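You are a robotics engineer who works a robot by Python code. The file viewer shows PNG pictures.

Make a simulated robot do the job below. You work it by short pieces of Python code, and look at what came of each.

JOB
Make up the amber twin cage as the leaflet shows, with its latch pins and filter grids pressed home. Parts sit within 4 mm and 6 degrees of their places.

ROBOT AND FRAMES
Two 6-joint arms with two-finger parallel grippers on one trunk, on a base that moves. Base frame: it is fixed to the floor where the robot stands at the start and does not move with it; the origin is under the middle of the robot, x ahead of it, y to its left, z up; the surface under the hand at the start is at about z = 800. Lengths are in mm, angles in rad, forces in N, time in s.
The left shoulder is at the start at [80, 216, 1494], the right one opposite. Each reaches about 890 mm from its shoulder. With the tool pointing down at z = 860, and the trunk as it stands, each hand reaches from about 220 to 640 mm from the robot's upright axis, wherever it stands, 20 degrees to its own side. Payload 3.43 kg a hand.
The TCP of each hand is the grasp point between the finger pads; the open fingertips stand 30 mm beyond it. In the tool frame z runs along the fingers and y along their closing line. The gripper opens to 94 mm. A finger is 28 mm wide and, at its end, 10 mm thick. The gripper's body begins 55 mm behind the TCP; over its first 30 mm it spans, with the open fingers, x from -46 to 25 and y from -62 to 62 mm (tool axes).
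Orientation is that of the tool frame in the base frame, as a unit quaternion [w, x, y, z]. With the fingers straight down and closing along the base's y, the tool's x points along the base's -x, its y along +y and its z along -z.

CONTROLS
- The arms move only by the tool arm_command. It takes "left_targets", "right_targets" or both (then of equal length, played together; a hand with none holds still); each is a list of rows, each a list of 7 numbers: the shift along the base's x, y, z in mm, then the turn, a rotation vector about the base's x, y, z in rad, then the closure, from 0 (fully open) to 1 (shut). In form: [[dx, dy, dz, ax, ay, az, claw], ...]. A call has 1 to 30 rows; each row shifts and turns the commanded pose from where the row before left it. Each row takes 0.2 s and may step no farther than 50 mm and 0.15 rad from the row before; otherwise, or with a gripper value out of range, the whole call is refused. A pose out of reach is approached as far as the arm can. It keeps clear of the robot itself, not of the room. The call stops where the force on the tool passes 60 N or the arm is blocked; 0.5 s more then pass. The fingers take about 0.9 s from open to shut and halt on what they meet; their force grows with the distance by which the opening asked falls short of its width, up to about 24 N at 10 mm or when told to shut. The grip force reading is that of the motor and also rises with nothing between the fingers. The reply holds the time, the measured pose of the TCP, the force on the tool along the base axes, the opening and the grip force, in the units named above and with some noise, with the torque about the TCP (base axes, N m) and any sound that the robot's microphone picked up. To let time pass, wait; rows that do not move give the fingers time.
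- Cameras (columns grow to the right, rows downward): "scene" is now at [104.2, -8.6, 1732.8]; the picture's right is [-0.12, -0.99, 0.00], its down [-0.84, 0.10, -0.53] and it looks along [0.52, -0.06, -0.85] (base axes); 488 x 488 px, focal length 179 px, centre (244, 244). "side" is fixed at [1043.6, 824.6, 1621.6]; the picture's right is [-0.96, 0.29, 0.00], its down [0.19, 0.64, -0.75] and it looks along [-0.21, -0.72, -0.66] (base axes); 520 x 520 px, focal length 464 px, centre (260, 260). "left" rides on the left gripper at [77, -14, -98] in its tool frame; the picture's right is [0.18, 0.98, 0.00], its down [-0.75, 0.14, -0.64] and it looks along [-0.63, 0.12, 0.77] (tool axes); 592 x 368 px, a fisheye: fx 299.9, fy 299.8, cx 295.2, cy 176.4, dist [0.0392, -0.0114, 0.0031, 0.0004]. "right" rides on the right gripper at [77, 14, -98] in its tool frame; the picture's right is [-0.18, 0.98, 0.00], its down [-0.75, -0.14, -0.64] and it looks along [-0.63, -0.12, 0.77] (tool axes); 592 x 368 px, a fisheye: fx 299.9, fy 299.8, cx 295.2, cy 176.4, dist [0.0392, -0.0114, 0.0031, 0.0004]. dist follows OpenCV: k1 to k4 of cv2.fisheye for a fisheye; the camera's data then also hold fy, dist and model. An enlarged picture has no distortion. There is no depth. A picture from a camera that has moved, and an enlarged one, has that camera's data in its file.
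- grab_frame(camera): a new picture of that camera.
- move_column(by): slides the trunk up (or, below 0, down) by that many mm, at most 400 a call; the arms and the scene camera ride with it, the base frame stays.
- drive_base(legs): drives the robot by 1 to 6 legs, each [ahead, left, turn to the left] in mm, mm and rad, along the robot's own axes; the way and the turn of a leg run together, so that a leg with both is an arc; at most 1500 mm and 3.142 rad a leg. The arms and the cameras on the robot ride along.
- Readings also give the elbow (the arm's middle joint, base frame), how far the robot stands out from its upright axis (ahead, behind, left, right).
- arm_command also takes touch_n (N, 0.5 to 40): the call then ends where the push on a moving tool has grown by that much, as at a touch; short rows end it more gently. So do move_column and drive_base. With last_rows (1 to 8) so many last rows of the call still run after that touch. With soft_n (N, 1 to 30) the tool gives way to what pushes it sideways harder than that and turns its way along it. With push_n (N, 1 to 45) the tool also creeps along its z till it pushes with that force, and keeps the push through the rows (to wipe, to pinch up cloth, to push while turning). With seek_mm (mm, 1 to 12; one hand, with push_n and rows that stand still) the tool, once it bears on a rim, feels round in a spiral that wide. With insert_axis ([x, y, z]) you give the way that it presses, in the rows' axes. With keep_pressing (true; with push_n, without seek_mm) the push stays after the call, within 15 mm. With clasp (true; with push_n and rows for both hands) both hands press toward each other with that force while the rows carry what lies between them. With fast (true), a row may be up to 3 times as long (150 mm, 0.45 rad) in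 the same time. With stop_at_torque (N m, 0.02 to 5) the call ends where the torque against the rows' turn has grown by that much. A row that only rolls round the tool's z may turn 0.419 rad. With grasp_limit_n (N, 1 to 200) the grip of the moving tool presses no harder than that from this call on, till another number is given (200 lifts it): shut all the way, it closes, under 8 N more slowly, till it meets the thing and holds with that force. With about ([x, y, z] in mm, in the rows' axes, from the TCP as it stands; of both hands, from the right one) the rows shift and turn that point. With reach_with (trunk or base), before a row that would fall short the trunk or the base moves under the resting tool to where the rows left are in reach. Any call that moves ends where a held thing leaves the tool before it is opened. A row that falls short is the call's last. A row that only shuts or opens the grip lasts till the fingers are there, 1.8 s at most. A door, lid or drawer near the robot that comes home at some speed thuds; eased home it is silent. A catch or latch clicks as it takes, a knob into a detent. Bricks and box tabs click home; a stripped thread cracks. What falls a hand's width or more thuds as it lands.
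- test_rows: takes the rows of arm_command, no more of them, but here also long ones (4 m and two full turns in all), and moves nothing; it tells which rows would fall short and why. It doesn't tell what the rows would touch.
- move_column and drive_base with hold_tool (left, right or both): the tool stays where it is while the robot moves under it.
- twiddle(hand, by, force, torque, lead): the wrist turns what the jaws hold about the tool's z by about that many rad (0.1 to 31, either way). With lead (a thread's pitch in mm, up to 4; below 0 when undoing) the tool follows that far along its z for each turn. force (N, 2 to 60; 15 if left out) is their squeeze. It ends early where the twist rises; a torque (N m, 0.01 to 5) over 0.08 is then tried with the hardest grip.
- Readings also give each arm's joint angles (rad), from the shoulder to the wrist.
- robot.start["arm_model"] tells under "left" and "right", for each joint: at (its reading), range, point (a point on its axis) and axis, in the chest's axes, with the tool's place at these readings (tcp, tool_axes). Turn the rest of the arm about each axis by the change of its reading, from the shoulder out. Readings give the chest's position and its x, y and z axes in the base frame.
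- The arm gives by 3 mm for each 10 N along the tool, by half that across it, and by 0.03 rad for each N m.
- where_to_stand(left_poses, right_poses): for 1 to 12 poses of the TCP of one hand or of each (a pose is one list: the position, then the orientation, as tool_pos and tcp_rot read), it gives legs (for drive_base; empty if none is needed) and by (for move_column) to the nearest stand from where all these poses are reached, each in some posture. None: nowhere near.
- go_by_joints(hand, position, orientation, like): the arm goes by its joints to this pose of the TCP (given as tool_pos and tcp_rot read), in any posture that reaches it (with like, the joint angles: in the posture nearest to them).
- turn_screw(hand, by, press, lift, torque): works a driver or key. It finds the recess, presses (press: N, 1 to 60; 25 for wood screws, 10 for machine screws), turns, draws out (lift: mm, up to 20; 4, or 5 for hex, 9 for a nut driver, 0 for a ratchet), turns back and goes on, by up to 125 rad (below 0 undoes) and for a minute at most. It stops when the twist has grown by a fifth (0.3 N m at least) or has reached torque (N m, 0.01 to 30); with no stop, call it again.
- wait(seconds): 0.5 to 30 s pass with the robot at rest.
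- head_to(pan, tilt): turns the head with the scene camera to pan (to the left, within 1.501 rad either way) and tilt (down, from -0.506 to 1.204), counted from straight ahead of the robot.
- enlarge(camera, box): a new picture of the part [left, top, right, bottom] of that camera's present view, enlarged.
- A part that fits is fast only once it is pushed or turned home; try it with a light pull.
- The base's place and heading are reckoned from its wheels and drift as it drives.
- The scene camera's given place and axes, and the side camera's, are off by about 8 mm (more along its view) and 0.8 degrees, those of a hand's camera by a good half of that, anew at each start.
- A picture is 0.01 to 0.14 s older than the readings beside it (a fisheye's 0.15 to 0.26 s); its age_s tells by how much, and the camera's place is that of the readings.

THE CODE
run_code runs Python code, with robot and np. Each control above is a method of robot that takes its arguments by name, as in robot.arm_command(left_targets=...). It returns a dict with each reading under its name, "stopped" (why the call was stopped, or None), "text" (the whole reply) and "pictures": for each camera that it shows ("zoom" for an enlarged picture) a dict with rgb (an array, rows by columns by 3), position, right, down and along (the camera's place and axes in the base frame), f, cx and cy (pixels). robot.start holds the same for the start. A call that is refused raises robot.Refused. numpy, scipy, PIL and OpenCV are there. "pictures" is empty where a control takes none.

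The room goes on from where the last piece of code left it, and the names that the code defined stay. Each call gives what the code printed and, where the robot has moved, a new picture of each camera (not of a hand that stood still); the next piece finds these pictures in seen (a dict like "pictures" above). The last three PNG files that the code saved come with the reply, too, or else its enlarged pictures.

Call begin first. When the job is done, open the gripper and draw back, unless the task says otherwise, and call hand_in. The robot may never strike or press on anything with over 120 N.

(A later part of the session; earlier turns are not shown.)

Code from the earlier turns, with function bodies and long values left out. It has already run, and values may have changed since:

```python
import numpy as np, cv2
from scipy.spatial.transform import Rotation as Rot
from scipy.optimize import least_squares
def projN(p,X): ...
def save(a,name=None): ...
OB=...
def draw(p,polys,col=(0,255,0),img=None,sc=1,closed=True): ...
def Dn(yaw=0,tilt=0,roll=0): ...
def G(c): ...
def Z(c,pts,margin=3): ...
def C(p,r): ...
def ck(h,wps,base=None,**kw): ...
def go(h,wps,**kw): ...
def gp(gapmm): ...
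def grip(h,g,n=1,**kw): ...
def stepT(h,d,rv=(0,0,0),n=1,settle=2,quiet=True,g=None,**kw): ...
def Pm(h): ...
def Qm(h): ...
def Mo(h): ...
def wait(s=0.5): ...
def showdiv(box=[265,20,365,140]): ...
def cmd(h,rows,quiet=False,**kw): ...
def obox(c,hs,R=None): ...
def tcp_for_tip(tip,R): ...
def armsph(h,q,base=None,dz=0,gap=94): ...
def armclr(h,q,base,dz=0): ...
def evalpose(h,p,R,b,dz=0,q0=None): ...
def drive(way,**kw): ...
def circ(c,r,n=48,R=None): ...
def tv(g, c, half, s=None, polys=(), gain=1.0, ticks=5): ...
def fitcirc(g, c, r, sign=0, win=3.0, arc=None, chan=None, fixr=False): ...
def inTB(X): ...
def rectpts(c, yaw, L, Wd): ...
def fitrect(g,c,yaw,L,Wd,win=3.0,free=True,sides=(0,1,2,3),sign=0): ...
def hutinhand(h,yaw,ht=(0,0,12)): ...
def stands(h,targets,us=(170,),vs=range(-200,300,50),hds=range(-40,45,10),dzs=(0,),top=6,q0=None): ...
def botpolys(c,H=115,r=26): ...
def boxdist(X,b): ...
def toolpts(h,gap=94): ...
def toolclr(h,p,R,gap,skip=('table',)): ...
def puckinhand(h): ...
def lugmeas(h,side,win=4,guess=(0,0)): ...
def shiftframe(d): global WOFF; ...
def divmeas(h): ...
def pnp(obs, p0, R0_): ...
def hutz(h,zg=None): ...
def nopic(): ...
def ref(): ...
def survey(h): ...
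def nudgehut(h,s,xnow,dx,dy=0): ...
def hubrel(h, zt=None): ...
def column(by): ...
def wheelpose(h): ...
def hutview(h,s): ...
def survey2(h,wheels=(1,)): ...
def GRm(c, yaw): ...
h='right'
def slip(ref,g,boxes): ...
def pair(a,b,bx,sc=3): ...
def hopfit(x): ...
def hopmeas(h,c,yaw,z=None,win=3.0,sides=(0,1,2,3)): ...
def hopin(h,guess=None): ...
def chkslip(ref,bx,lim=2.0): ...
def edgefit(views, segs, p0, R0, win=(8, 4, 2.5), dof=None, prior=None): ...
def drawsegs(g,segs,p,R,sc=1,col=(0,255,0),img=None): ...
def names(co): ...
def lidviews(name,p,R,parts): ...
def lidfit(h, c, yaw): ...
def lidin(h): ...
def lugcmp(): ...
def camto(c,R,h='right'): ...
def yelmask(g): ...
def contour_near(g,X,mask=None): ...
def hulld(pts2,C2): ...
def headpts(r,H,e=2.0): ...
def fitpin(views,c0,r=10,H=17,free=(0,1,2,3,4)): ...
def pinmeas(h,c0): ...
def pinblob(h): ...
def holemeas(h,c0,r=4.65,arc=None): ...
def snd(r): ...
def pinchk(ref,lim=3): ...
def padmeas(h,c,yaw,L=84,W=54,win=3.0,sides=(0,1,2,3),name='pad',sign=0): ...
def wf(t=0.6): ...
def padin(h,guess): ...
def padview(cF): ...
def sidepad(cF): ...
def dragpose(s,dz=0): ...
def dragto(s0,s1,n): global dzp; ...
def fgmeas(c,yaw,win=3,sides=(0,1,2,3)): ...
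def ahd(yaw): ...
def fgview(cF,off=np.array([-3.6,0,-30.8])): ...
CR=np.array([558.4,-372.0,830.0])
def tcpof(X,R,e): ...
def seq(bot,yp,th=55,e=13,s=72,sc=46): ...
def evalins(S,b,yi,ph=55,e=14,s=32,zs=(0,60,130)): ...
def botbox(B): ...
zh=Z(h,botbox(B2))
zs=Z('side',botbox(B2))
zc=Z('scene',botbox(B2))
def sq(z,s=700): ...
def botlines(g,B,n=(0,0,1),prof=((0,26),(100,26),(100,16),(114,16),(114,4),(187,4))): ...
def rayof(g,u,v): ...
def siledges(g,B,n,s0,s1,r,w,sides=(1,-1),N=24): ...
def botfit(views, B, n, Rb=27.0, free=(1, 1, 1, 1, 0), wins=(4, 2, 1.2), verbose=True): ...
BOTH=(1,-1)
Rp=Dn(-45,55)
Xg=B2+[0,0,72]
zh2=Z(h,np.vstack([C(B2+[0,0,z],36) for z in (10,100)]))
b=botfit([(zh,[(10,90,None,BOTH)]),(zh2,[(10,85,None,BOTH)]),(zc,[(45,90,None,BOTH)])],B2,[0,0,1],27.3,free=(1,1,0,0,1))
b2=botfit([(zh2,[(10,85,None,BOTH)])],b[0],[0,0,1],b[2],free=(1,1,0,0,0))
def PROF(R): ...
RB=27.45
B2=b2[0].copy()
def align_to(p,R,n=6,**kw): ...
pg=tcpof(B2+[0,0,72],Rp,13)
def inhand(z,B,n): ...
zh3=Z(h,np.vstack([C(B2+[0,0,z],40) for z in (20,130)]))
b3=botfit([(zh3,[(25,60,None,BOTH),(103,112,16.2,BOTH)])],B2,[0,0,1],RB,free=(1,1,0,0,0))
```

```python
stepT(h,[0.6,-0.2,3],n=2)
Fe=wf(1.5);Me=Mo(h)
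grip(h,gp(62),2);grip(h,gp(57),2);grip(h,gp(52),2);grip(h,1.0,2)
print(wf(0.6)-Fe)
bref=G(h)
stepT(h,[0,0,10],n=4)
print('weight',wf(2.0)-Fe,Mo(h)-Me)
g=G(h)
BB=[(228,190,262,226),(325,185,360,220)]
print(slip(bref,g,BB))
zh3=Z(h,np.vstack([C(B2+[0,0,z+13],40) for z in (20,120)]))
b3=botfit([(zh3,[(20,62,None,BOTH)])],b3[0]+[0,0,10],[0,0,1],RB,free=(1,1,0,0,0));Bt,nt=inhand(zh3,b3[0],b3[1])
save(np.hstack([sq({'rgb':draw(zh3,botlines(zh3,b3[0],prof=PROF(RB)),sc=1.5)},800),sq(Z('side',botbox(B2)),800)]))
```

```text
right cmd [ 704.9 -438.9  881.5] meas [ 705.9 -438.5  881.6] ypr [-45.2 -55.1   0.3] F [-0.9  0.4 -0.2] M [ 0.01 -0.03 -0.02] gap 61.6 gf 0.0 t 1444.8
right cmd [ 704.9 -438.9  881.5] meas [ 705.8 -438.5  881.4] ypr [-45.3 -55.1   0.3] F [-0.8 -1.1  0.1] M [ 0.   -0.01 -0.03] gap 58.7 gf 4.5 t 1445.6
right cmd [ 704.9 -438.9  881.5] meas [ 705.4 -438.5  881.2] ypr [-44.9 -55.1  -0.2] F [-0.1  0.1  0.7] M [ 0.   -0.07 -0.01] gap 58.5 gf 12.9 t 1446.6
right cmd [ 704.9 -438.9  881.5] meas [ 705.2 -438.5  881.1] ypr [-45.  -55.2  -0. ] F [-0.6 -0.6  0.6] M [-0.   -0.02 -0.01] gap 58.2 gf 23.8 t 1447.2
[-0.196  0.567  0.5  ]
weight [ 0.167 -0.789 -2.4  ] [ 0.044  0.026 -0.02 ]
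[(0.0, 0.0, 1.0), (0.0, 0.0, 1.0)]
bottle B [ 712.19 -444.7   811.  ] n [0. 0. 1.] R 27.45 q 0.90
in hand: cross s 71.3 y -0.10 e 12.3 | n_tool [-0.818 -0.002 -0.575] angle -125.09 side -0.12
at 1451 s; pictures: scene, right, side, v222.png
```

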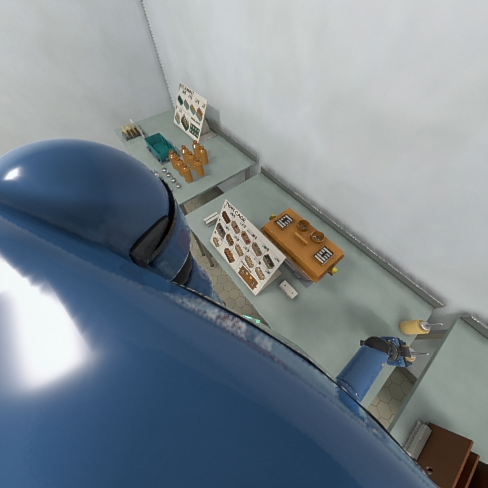

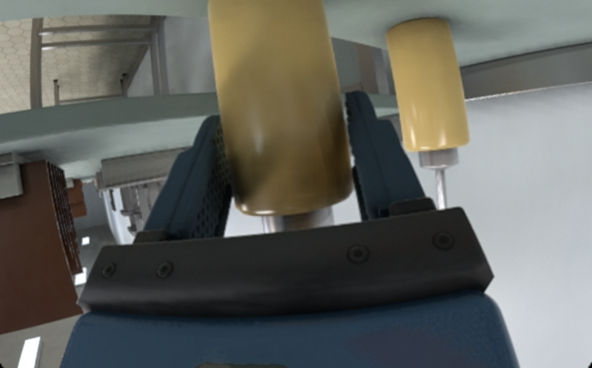

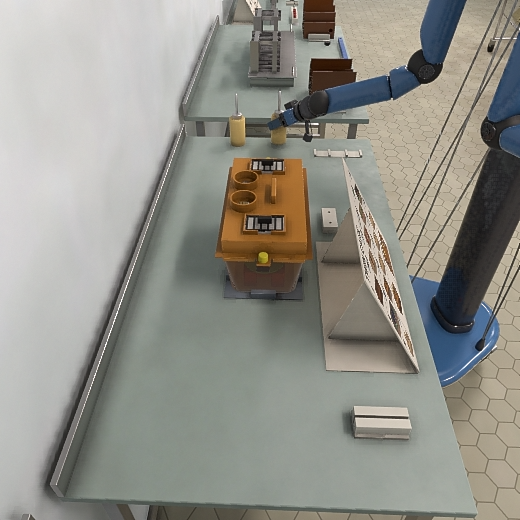

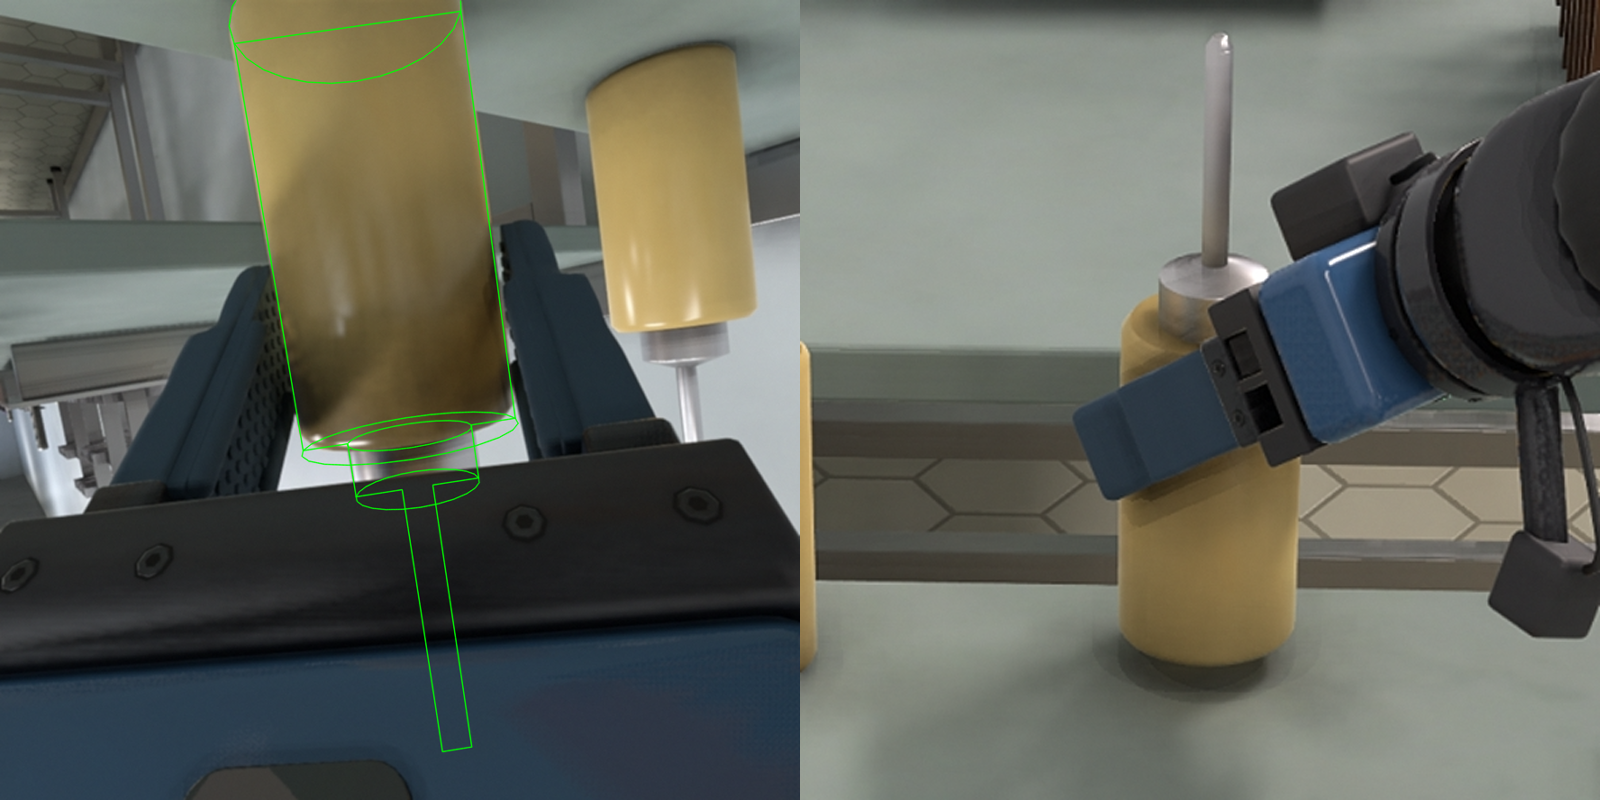

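```python
stepT(h,[0,0,-7],n=3)
for i in range(8):
    stepT(h,[0,0,-0.8],n=1);dF=wf(0.6)-Fe;print(dF.round(1),Pm(h).round(1))
    if dF[2]>-0.3: break
grip(h,gp(61),2);grip(h,gp(80),2);wait(0.5)
stepT(h,-Rp[:,2]*70+[0,0,5],n=6);wait(0.5)
zh2=Z(h,np.vstack([C(B2+[0,0,z],36) for z in (10,100)]))
b2=botfit([(zh2,[(10,85,None,BOTH)])],B2,[0,0,1],RB,free=(1,1,0,0,0));B2=b2[0].copy()
def seq2(bot,az,om=15,e=20.5,s=55,sc=52):
    X=np.array([bot[0],bot[1],801+s]);Rq=Dn(az+180,-(90-om));p=tcpof(X,Rq,e);Xl=CR+[0,-(s-sc),1]
    return [(p-Rq[:,2]*60+[0,0,10],Rq),(p,Rq),(p+[0,0,30],Rq),(tcpof([600,-372,895],Dn(90,om-90),e),Dn(90,om-90)),(tcpof(Xl+[0,0,65],Dn(90,-30),e),Dn(90,-30)),(tcpof(Xl+[0,0,30],Dn(90,om),e),Dn(90,om)),(tcpof(Xl,Dn(90,om),e),Dn(90,om))]
for az in (-45,-60,-80):
    print(az);ck(h,[([620,-340,930],Dn(-45,10)),([620,-330,930],Dn(45,0)),([620,-320,930],Dn(az+180,-10))]+seq2(B2,az),gap=76,skip=('bot2','neck2','noz2'))
```

```text
[ 0.4 -0.6 -1.9] [ 706.3 -438.   882.8]
[ 0.2 -0.  -3.2] [ 705.6 -439.   883.7]
[ 0.5  1.1 -3.7] [ 705.3 -439.   882.8]
[ 0.2  0.8 -2.9] [ 705.9 -439.7  880.9]
[0.4 0.7 1.6] [ 704.9 -438.9  881.1]
right cmd [ 705.  -438.4  880.2] meas [ 704.8 -439.1  880.1] ypr [-45.1 -55.1   0.1] F [-0.1  0.2  0.3] M [0.03 0.02 0.03] gap 61.0 gf 0.1 t 1459.9
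right cmd [ 705.  -438.4  880.2] meas [ 705.  -439.1  879.8] ypr [-45.1 -55.1   0.1] F [ 0.4 -0.1 -0.4] M [0.02 0.04 0.01] gap 80.0 gf 0.1 t 1460.9
bottle B [ 711.84 -446.04  801.  ] n [0. 0. 1.] R 27.45 q 0.89
-45
[ 620. -340.  930.] err 0.0 mar 0.48 [ 0.29 -0.09  0.    1.76 -0.11 -1.53  0.67] clr (85, 'rack', 'finger')
[ 620. -330.  930.] err 0.0 mar 0.33 [ 0.33 -0.01  0.    1.69  0.   -1.67 -0.94] clr (88, 'rack', 'finger')
[ 620. -320.  930.] err 0.0 mar 0.34 [ 0.23 -0.09  0.    1.76 -0.12 -1.54 -2.41] clr (87, 'rack', 'finger')
[ 657. -391.  887.] err 0.0 mar 0.61 [ 0.07 -0.12  0.    1.13 -1.7  -0.86 -1.06] clr (46, 'rack', 'body')
[ 698. -432.  861.] err 0.0 mar 0.78 [ 0.23  0.07  0.    0.82 -1.94 -0.77 -0.85] clr (30, 'table', 'body')
[ 698. -432.  891.] err 0.0 mar 1.01 [ 0.23 -0.01  0.    1.04 -1.79 -0.72 -1.05] clr (60, 'table', 'body')
[ 600. -352.  900.] err 0.0 mar 0.28 [-0.18  0.17  0.    0.84 -1.16 -1.72 -0.94] clr (55, 'rack', 'body')
[ 558. -365.  914.] err 0.0 mar 0.31 [ 0.12 -0.18  0.    1.72 -0.52 -1.57 -1.51] clr (67, 'rack', 'finger')
[ 558. -380.  881.] err 0.0 mar 0.38 [ 0.67 -0.07  0.    1.57  0.23 -1.63 -2.07] clr (37, 'rack', 'finger')
[ 558. -380.  851.] err 0.0 mar 0.47 [ 0.67 -0.05  0.    1.45  0.23 -1.53 -2.09] clr (7, 'rack', 'finger')
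-60
[ 620. -340.  930.] err 0.0 mar 0.48 [ 0.29 -0.09  0.    1.76 -0.11 -1.53  0.67] clr (85, 'rack', 'finger')
[ 620. -330.  930.] err 0.0 mar 0.33 [ 0.33 -0.01  0.    1.69  0.   -1.67 -0.94] clr (88, 'rack', 'finger')
[ 620. -320.  930.] err 0.0 mar 0.33 [ 0.21 -0.07  0.    1.74 -0.15 -1.57 -2.14] clr (88, 'rack', 'finger')
[ 673. -379.  887.] err 0.0 mar 0.53 [-0.05  0.07  0.    0.93 -1.5  -1.18 -1.05] clr (53, 'rack', 'body')
[ 702. -429.  861.] err 0.0 mar 0.52 [ 0.12  0.26  0.    0.55 -1.7  -1.06 -0.83] clr (30, 'table', 'body')
[ 702. -429.  891.] err 0.0 mar 0.83 [ 0.12  0.13  0.    0.86 -1.59 -1.04 -1.05] clr (60, 'table', 'body')
[ 600. -352.  900.] err 0.0 mar 0.28 [-0.18  0.17  0.    0.84 -1.16 -1.72 -0.94] clr (58, 'rack', 'body')
[ 558. -365.  914.] err 0.0 mar 0.31 [ 0.12 -0.18  0.    1.72 -0.52 -1.57 -1.51] clr (67, 'rack', 'finger')
[ 558. -380.  881.] err 0.0 mar 0.38 [ 0.67 -0.07  0.    1.57  0.23 -1.63 -2.07] clr (37, 'rack', 'finger')
[ 558. -380.  851.] err 0.0 mar 0.47 [ 0.67 -0.05  0.    1.45  0.23 -1.53 -2.09] clr (7, 'rack', 'finger')
-80
[ 620. -340.  930.] err 0.0 mar 0.48 [ 0.29 -0.09  0.    1.76 -0.11 -1.53  0.67] clr (85, 'rack', 'finger')
[ 620. -330.  930.] err 0.0 mar 0.33 [ 0.33 -0.01  0.    1.69  0.   -1.67 -0.94] clr (88, 'rack', 'finger')
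[ 620. -320.  930.] err 0.0 mar 0.33 [ 0.2  -0.04  0.    1.71 -0.17 -1.63 -1.78] clr (91, 'rack', 'finger')
[ 698. -369.  887.] err 7.3 mar 0.18 [-0.08  0.52  0.    0.22 -1.33 -1.42 -0.75] clr (61, 'table', 'body')
[ 708. -427.  861.] err 24.5 mar 0.18 [ 0.07  0.5   0.    0.22 -1.44 -1.29 -0.74] clr (49, 'table', 'body')
[ 708. -427.  891.] err 4.0 mar 0.18 [ 0.06  0.53  0.    0.22 -1.43 -1.33 -0.77] clr (63, 'table', 'body')
[ 600. -352.  900.] err 25.1 mar 0.00 [-0.18  0.55  0.    0.03 -1.13 -1.59 -0.55] clr (49, 'table', 'body')
[ 558. -365.  914.] err 157.4 mar 0.00 [ 0.05  0.64  0.    0.03 -0.71 -1.15 -0.93] clr (-29, 'table', 'finger')
[ 558. -380.  881.] err 167.7 mar 0.00 [ 0.7   0.69  0.    0.03  0.3  -1.1  -2.3 ] clr (-30, 'table', 'finger')
[ 558. -380.  851.] err 108.7 mar 0.00 [ 0.7   0.65  0.    0.03  0.31 -1.02 -2.32] clr (-30, 'table', 'finger')
at 1464 s; pictures: scene, right, side, 3585_zoom.png
```

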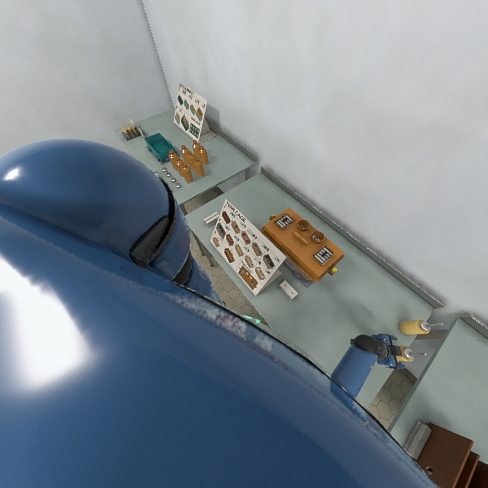

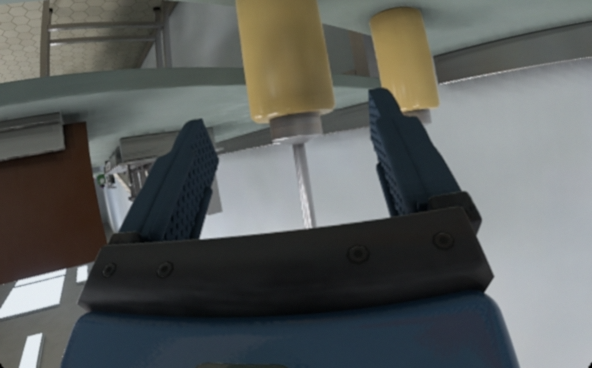

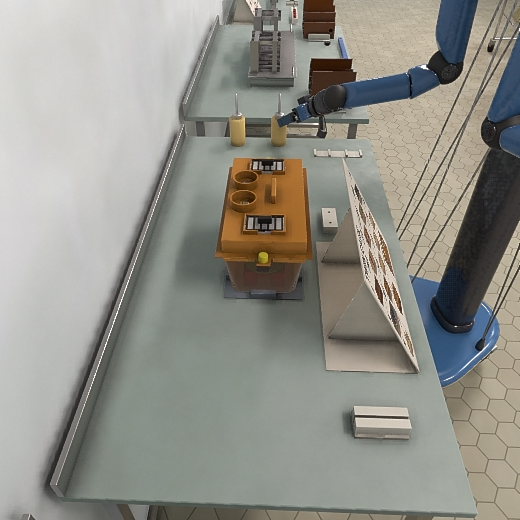

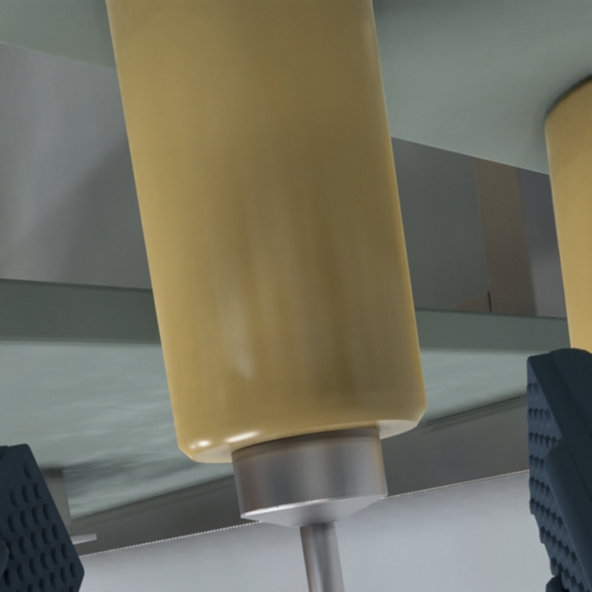

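```python
OM=15;Rq=Dn(135,-(90-OM));pg=tcpof(B2+[0,0,55],Rq,20.5)
go(h,[([620,-340,930],Dn(-45,10)),([620,-330,930],Dn(45,0)),([620,-320,930],Dn(135,-10)),([620,-345,915],Dn(135,-50)),(pg-Rq[:,2]*60+[0,0,5],Rq)],gap=80)
wait(0.5)
zh2=Z(h,np.vstack([C(B2+[0,0,z],36) for z in (20,130)]))
b2=botfit([(zh2,[(35,92,None,BOTH)])],B2,[0,0,1],RB,free=(1,1,0,0,0));inhand(zh2,b2[0],b2[1])
save(np.hstack([sq({'rgb':draw(zh2,botlines(zh2,b2[0],prof=PROF(RB)),sc=1.5)},800),sq(Z('side',np.vstack([botbox(B2),C(Pm(h),60)])),800)]))
```

```text
[ 620. -340.  930.] err 0.0 mar 0.48 [ 0.29 -0.09  0.    1.76 -0.11 -1.53  0.67] clr (40, 'bot2', 'finger')
[ 620. -330.  930.] err 0.0 mar 0.33 [ 0.33 -0.01  0.    1.69  0.   -1.67 -0.94] clr (68, 'bot2', 'finger')
[ 620. -320.  930.] err 0.0 mar 0.34 [ 0.23 -0.09  0.    1.76 -0.12 -1.54 -2.41] clr (71, 'bot2', 'finger')
[ 620. -345.  915.] err 0.0 mar 0.59 [-0.01 -0.28  0.    1.66 -0.85 -0.99 -1.83] clr (74, 'rack', 'finger')
[ 657. -391.  882.] err 0.0 mar 0.91 [ 0.07 -0.1   0.    1.1  -1.72 -0.86 -1.04] clr (34, 'bot2', 'finger')
right cmd [ 657.2 -391.5  882. ] meas [ 658.2 -392.8  882.4] ypr [135.   75.1  -0.3] F [-0.2 -0.4 -0.5] M [0.04 0.04 0.02] gap 80.0 gf 0.0 t 1473.5
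bottle B [ 712.52 -447.64  801.  ] n [0. 0. 1.] R 27.45 q 0.96
in hand: cross s 60.7 y 0.71 e 79.6 | n_tool [ 0.966 -0.001 -0.257] angle 104.91 side -0.06
at 1474 s; pictures: scene, right, side, v223.png
```

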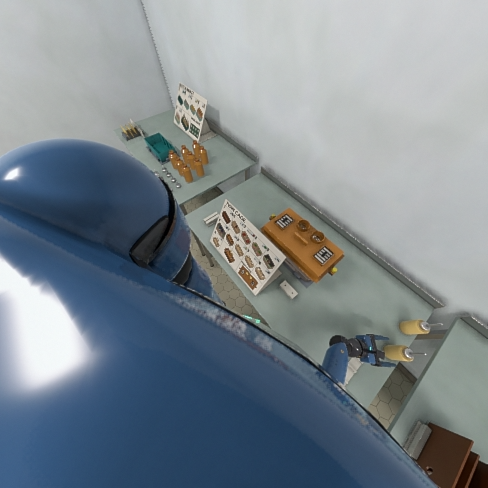

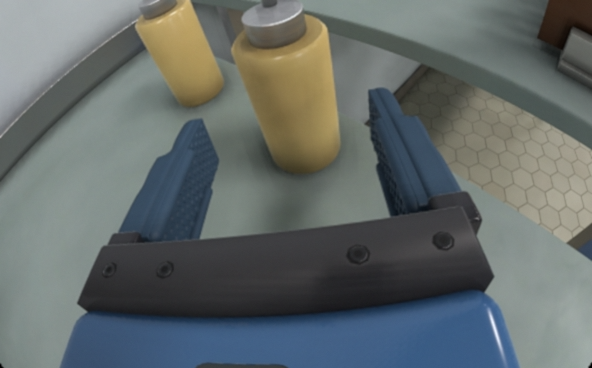

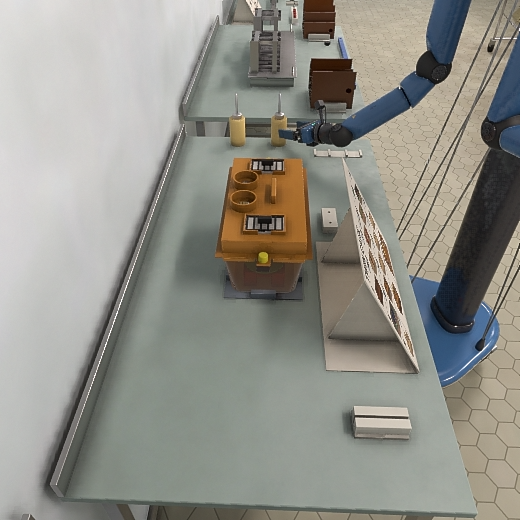

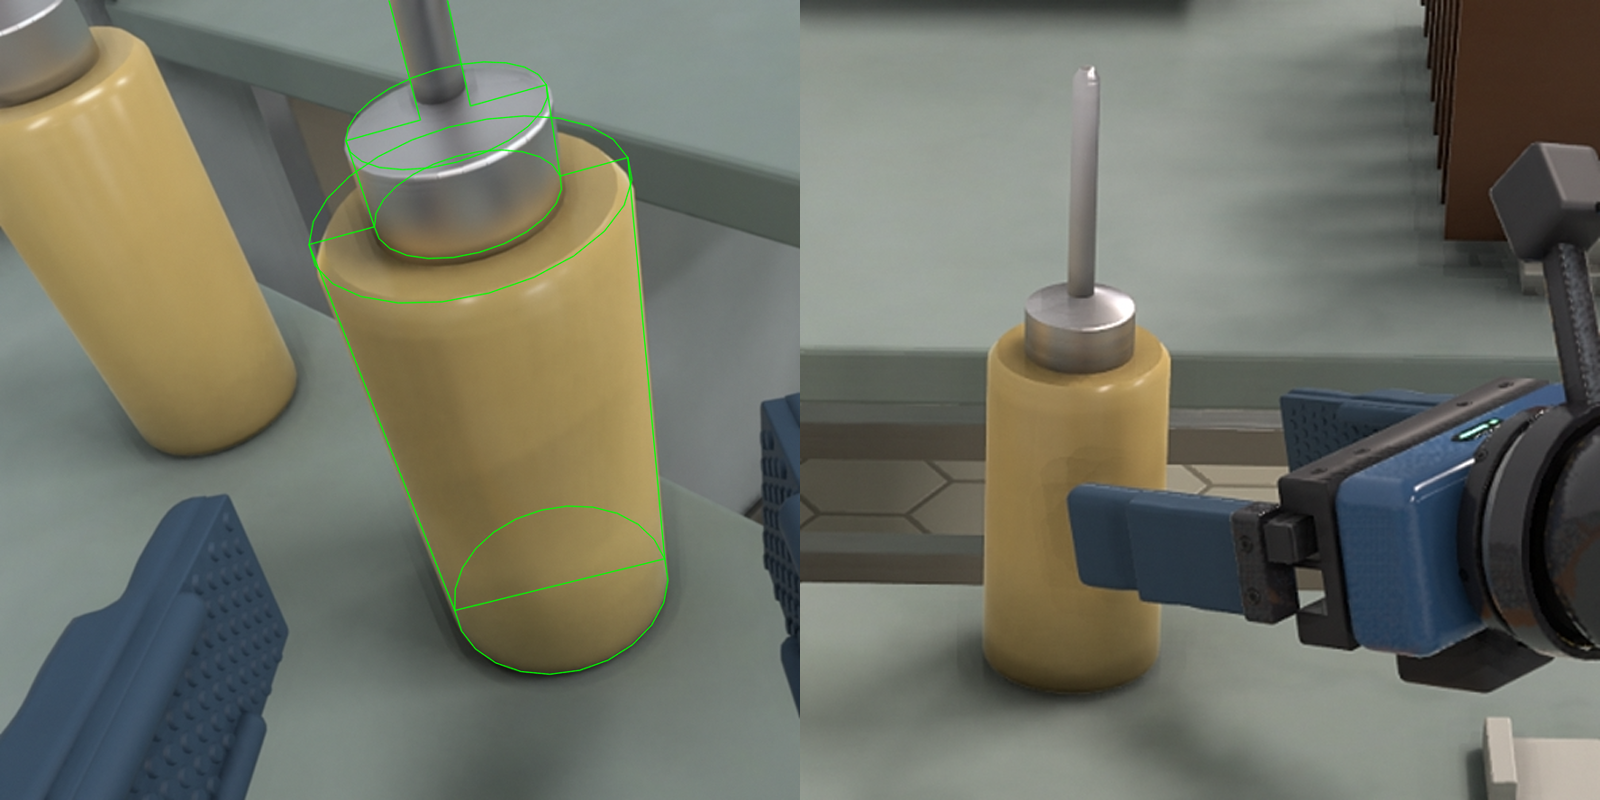

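```python
def botlook(B,n=(0,0,1),parts=((40,90,None,BOTH),),free=(1,1,0,0,0),rng=(20,110)):
    n=np.array(n,float)
    z=Z(h,np.vstack([C(B+n*s_,38) for s_ in rng]))
    b=botfit([(z,list(parts))],B,n,RB,free=free);Bt,nt=inhand(z,b[0],b[1])
    return z,b,Bt,nt
def botimg(z,b,s=800): return sq({'rgb':draw(z,botlines(z,b[0],b[1],prof=PROF(RB)),sc=1.5)},s)
def graspdelta(z,b,s,e,R=None):
    tp,tR=z['tool'];R=tR if R is None else R
    return tcpof(b[0]+b[1]*s,R,e)-tp
d=graspdelta(zh2,b2,55,19.0)
stepT(h,d,n=10,touch_n=5,quiet=False);wait(0.5)
z,b,Bt,nt=botlook(b2[0],parts=((20,80,None,BOTH),))
save(np.hstack([botimg(z,b),sq(Z('side',np.vstack([botbox(B2)])),800)]))
```

```text
right cmd [ 698.4 -433.5  860.5] meas [ 698.9 -434.3  860.2] ypr [135.2  75.1  -0. ] F [ 0.8 -0.5 -0.6] M [ 0.03 -0.02 -0.01] gap 80.0 gf 0.0 t 1477.1
bottle B [ 712.38 -446.66  801.  ] n [0. 0. 1.] R 27.45 q 0.81
in hand: cross s 54.4 y -0.63 e 19.2 | n_tool [ 0.967 -0.    -0.257] angle 104.88 side -0.01
at 1478 s; pictures: scene, right, side, v224.png
```

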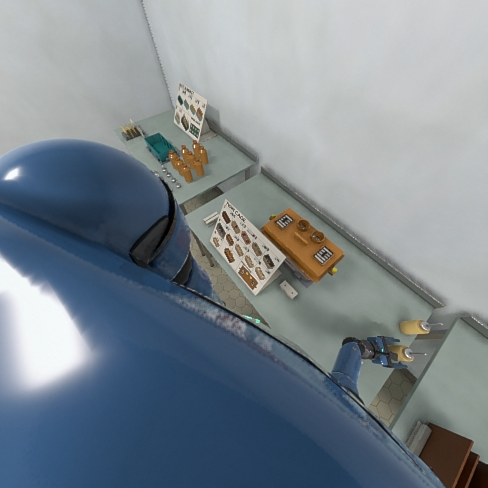

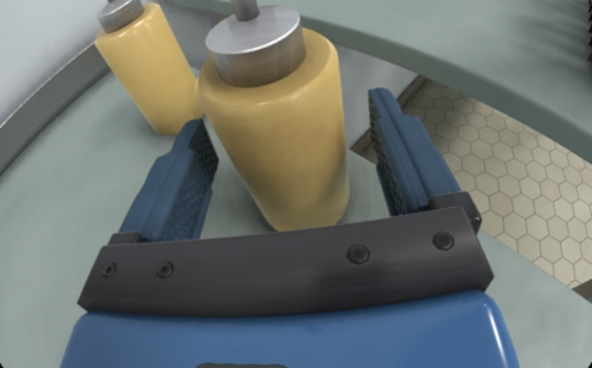

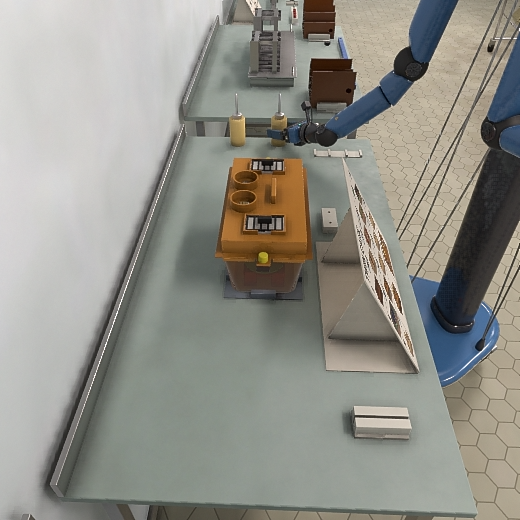

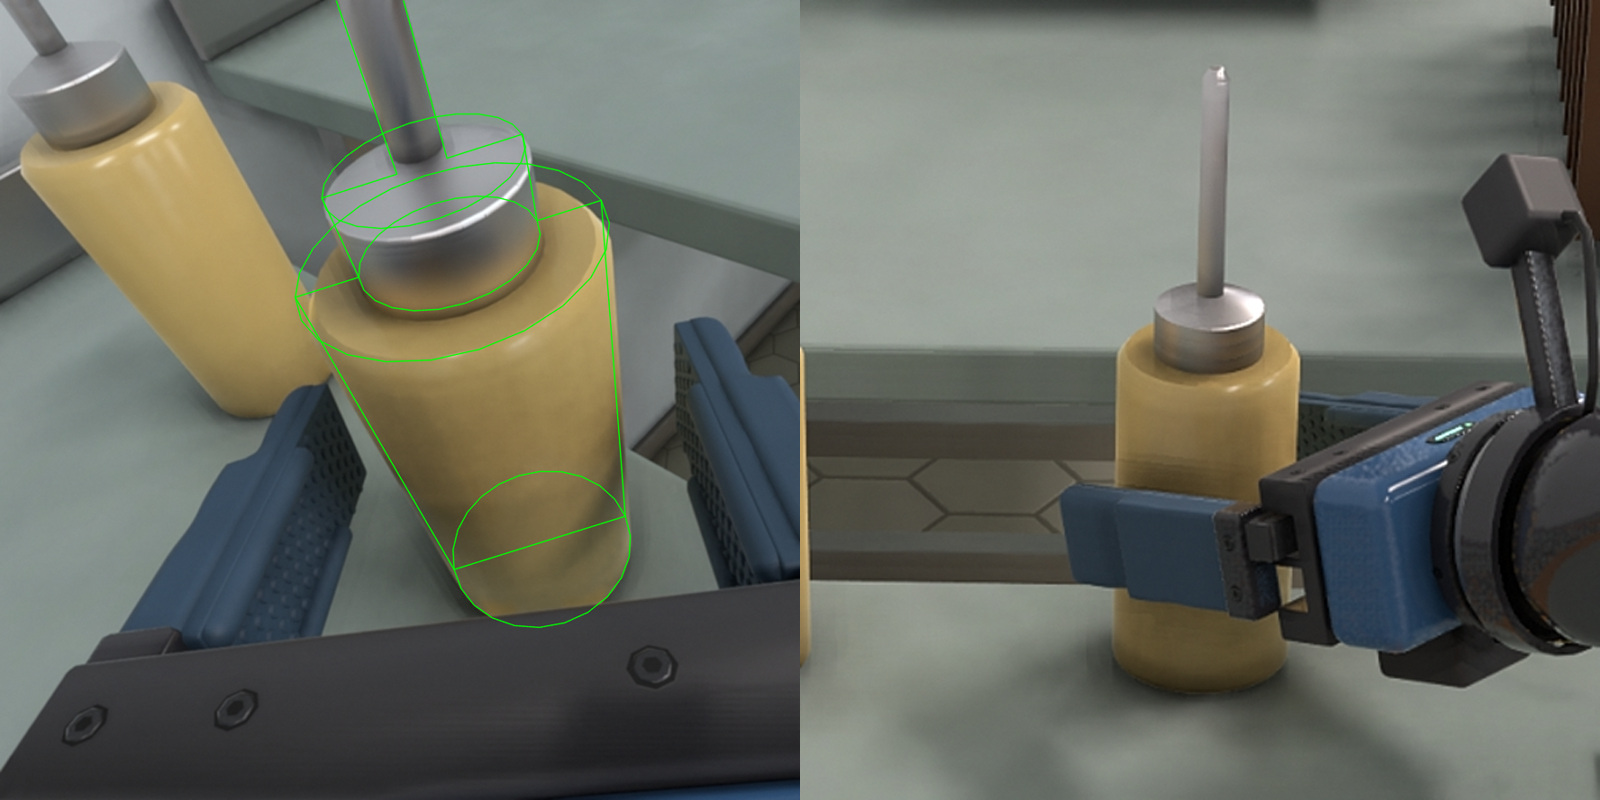

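```python
stepT(h,Qm(h)[:,1]*(-0.6),n=1)
Fe=wf(1.0);Me=Mo(h)
grip(h,gp(62),2);grip(h,gp(57),2);grip(h,gp(53),2);grip(h,gp(50),2);grip(h,1.0,2)
print(wf(0.6)-Fe)
z,b,Bt,nt=botlook(b[0],parts=((20,40,None,BOTH),(65,90,None,BOTH)))
zf=Z(h,Pm(h)+np.array([[0,40,30],[0,-40,30],[20,40,-10],[20,-40,-10],[-20,40,10],[-20,-40,10]])@Qm(h).T)
save(np.hstack([botimg(z,b),sq(zf,800)]))
```

```text
right cmd [ 698.9 -433.1  860.5] meas [ 699.2 -434.   860.3] ypr [135.4  75.1   0.1] F [-0.1 -0.4  0.1] M [ 0.02  0.01 -0.02] gap 62.1 gf 0.0 t 1480.3
right cmd [ 698.9 -433.1  860.5] meas [ 699.4 -433.9  860.8] ypr [135.3  75.1   0.1] F [-0.1  0.7 -0.4] M [-0.01 -0.    0.02] gap 57.4 gf 0.0 t 1481.3
right cmd [ 698.9 -433.1  860.5] meas [ 699.5 -433.8  860.5] ypr [135.5  75.2   0.2] F [0.1 0.  0. ] M [ 0.   -0.04  0.03] gap 54.2 gf 3.6 t 1482.3
right cmd [ 698.9 -433.1  860.5] meas [ 699.2 -434.1  860.4] ypr [135.4  75.2   0.2] F [0.8 0.6 1.3] M [-0.02 -0.02  0.03] gap 54.4 gf 8.7 t 1483.1
right cmd [ 698.9 -433.1  860.5] meas [ 699.2 -434.1  860.4] ypr [135.5  75.2   0.2] F [-0.2 -0.7  2.2] M [ 0.02 -0.02 -0.02] gap 53.7 gf 22.7 t 1483.9
[-0.003  0.316  1.4  ]
bottle B [ 711.59 -446.53  801.  ] n [0. 0. 1.] R 27.45 q 0.77
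in hand: cross s 55.1 y -0.13 e 18.6 | n_tool [ 0.967  0.001 -0.255] angle 104.79 side 0.07
at 1485 s; pictures: scene, right, side, v225.png
```

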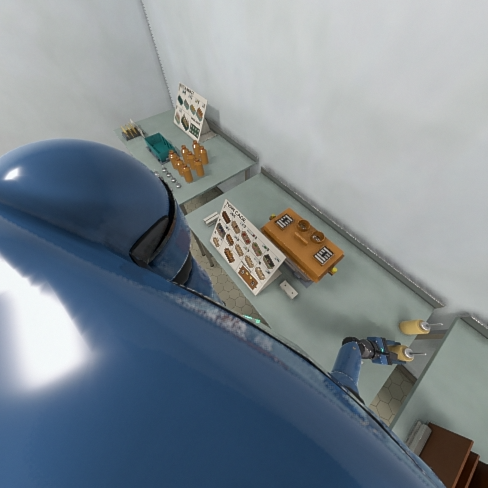

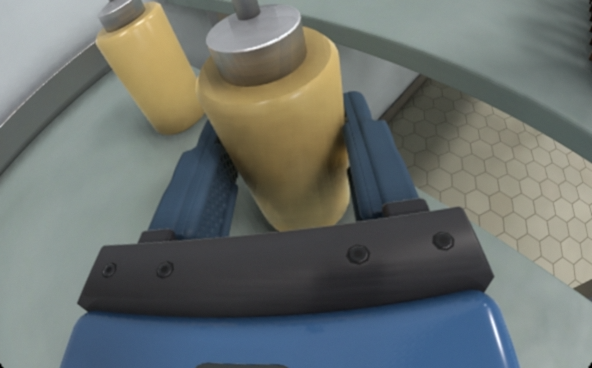

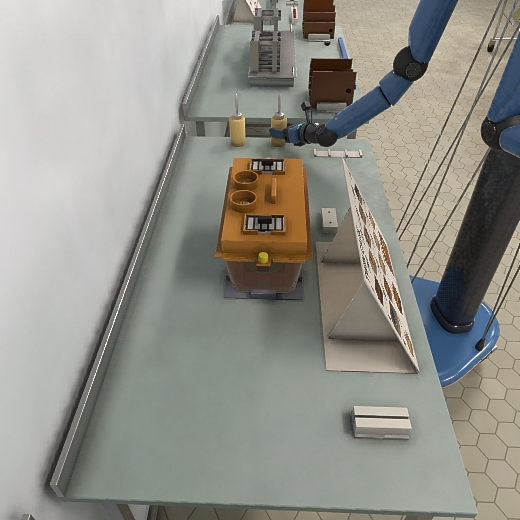

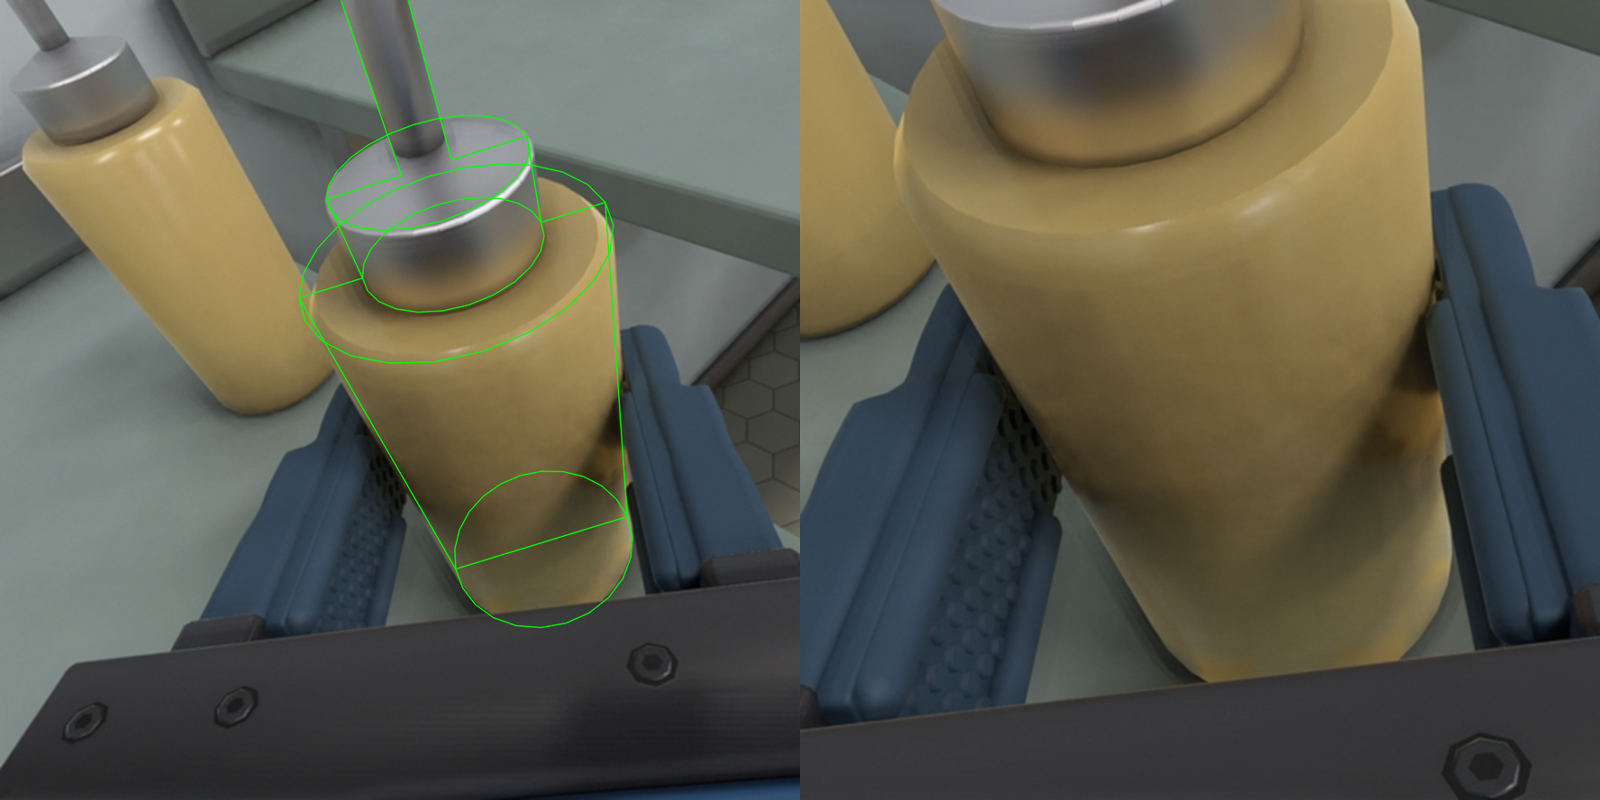

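```python
bref=G(h);BB=[(198,20,240,60),(270,2,312,45),(315,25,350,70),(215,70,300,110)]
for k in ('bot2','neck2','noz2'): OB.pop(k,None)
stepT(h,[0,0,10],n=4);print('weight',wf(1.0)-Fe);chkslip(bref,BB,lim=3)
stepT(h,[0,0,25],n=4);chkslip(bref,BB,lim=3)
E1=18.6;S1=55.1
Rv=Dn(90,OM-90)
go(h,[(tcpof([650,-405,893],Dn(112,OM-90),E1),Dn(112,OM-90)),(tcpof([590,-375,895],Rv,E1),Rv)],gap=54,step=14,astep=0.07)
g=chkslip(bref,BB,lim=4)
save(np.hstack([bref['rgb'],g['rgb']]))
```

```text
weight [-0.359  1.04  -1.6  ]
z 870 [(0.0, 0.0, 1.0), (0.0, 0.0, 0.9), (0.75, 2.5, 0.81), (0.0, 0.0, 1.0)]
z 896 [(-0.25, 0.5, 0.96), (0.0, 0.0, 0.87), (-0.25, -1.5, 0.48), (0.25, 0.0, 1.0)]
[ 643. -388.  898.] err 0.0 mar 0.69 [-0.07  0.04  0.    1.01 -1.41 -1.32 -1.08] clr (57, 'rack', 'body')
[ 590. -357.  900.] err 0.0 mar 0.28 [-0.18  0.14  0.    0.88 -1.16 -1.73 -0.94] clr (64, 'rack', 'body')
right cmd [ 590.4 -356.9  899.5] meas [ 591.8 -356.4  898.7] ypr [89.5 75.  -0.3] F [-0.5  0.2 -2.2] M [0.03 0.   0.02] gap 53.7 gf 23.0 t 1491.0
z 899 [(-0.75, -0.75, 0.58), (-1.25, 0.25, 0.59), (-0.5, -0.25, 0.83), (-4.5, 1.25, 0.86)]
at 1491 s; pictures: scene, right, side, v226.png
```

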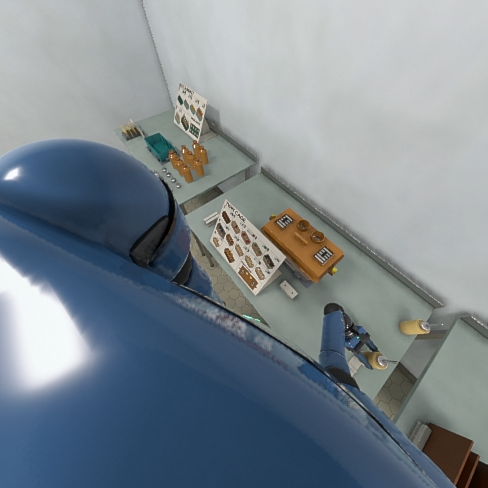

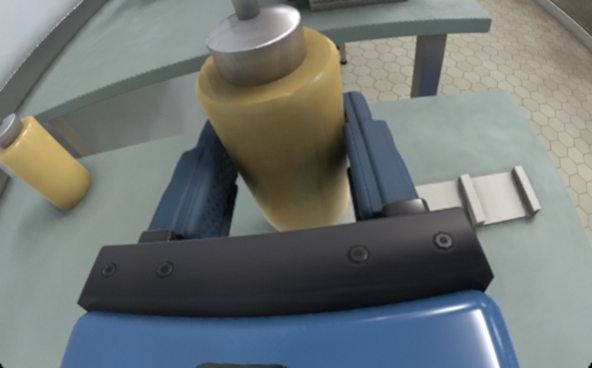

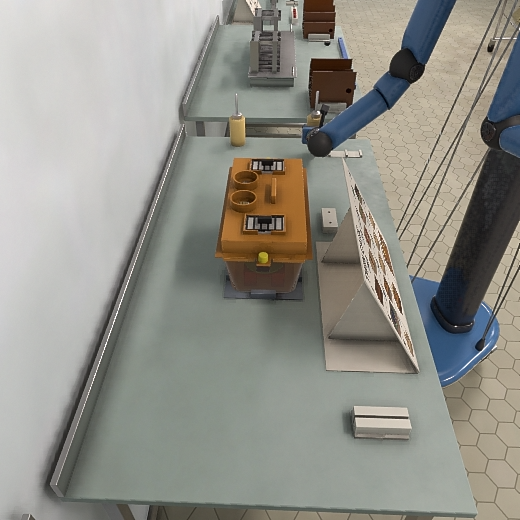

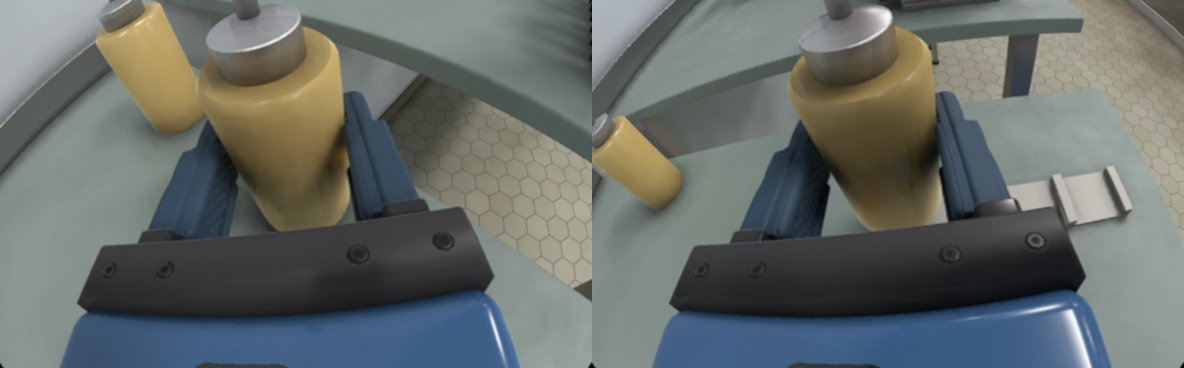

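```python
def held(Bt,nt,parts,rng=(20,140),free=(1,1,1,1,0)):
    g=G(h);tp,tR=g['tool'];return botlook(tp+tR@Bt,tR@nt,parts=parts,free=free,rng=rng)
PT1=((15,38,None,BOTH),(68,92,None,BOTH),(102,111,16.2,BOTH),(122,135,4.,BOTH))
Bt1,nt1=Bt.copy(),nt.copy()
z,b,_,_=held(Bt1,nt1,PT1)
ims=[]
for tilt,X in ((-45,[565,-375,893]),(-15,[558.4,-375,882]),(OM,[558.4,-375,856])):
    R=Dn(89.5,tilt)
    go(h,[(tcpof(X,R,E1),R)],gap=54,step=10,astep=0.06,verbose=False);wait(0.5)
    z,b,Bt,nt=held(Bt1,nt1,PT1);ims.append(botimg(z,b,600))
    if np.degrees(np.arccos(min(1,nt@nt1)))>3: break
save(np.hstack(ims))
zs=Z('side',C(CR+[0,-30,15],85));zc=Z('scene',C(CR+[0,-30,15],85))
save(np.hstack([sq(zs,800),sq(zc,800)]))
```

```text
bottle B [ 592.2  -377.38  838.74] n [-0.009  0.03   1.   ] R 27.45 q 0.93
in hand: cross s 54.7 y -0.42 e 20.0 | n_tool [ 0.958  0.007 -0.287] angle 106.69 side 0.43
right cmd [ 565.1 -361.8  906.2] meas [ 566.8 -363.   905.8] ypr [89.4 45.   0.2] F [ 0.5 -0.9 -3.3] M [ 0.   -0.04  0.  ] gap 53.7 gf 23.3 t 1493.3
bottle B [ 567.27 -350.77  843.54] n [-0.013 -0.47   0.882] R 27.45 q 0.91
in hand: cross s 54.8 y -0.40 e 19.8 | n_tool [ 0.957  0.009 -0.29 ] angle 106.85 side 0.54
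right cmd [ 558.4 -370.2  900. ] meas [ 560.7 -371.5  900.1] ypr [89.3 15.  -0. ] F [ 0.3 -0.3 -3.3] M [ 0.03  0.02 -0.01] gap 53.7 gf 23.3 t 1496.1
bottle B [ 562.38 -329.32  853.53] n [-0.018 -0.858  0.514] R 27.45 q 0.81
in hand: cross s 54.9 y -0.45 e 19.1 | n_tool [ 0.962  0.009 -0.274] angle 105.87 side 0.52
right cmd [ 558.5 -380.1  873.7] meas [ 559.  -381.   872.8] ypr [ 89.4 -15.1   0.1] F [-0.1  1.1 -2.1] M [-0.01  0.01  0.01] gap 53.7 gf 23.2 t 1498.9
bottle B [ 560.16 -320.96  851.57] n [-0.019 -0.999  0.033] R 27.45 q 0.79
in hand: cross s 54.7 y -0.32 e 19.9 | n_tool [ 0.956  0.008 -0.293] angle 107.01 side 0.47
at 1499 s; pictures: scene, right, side, v227.png, v228.png
```

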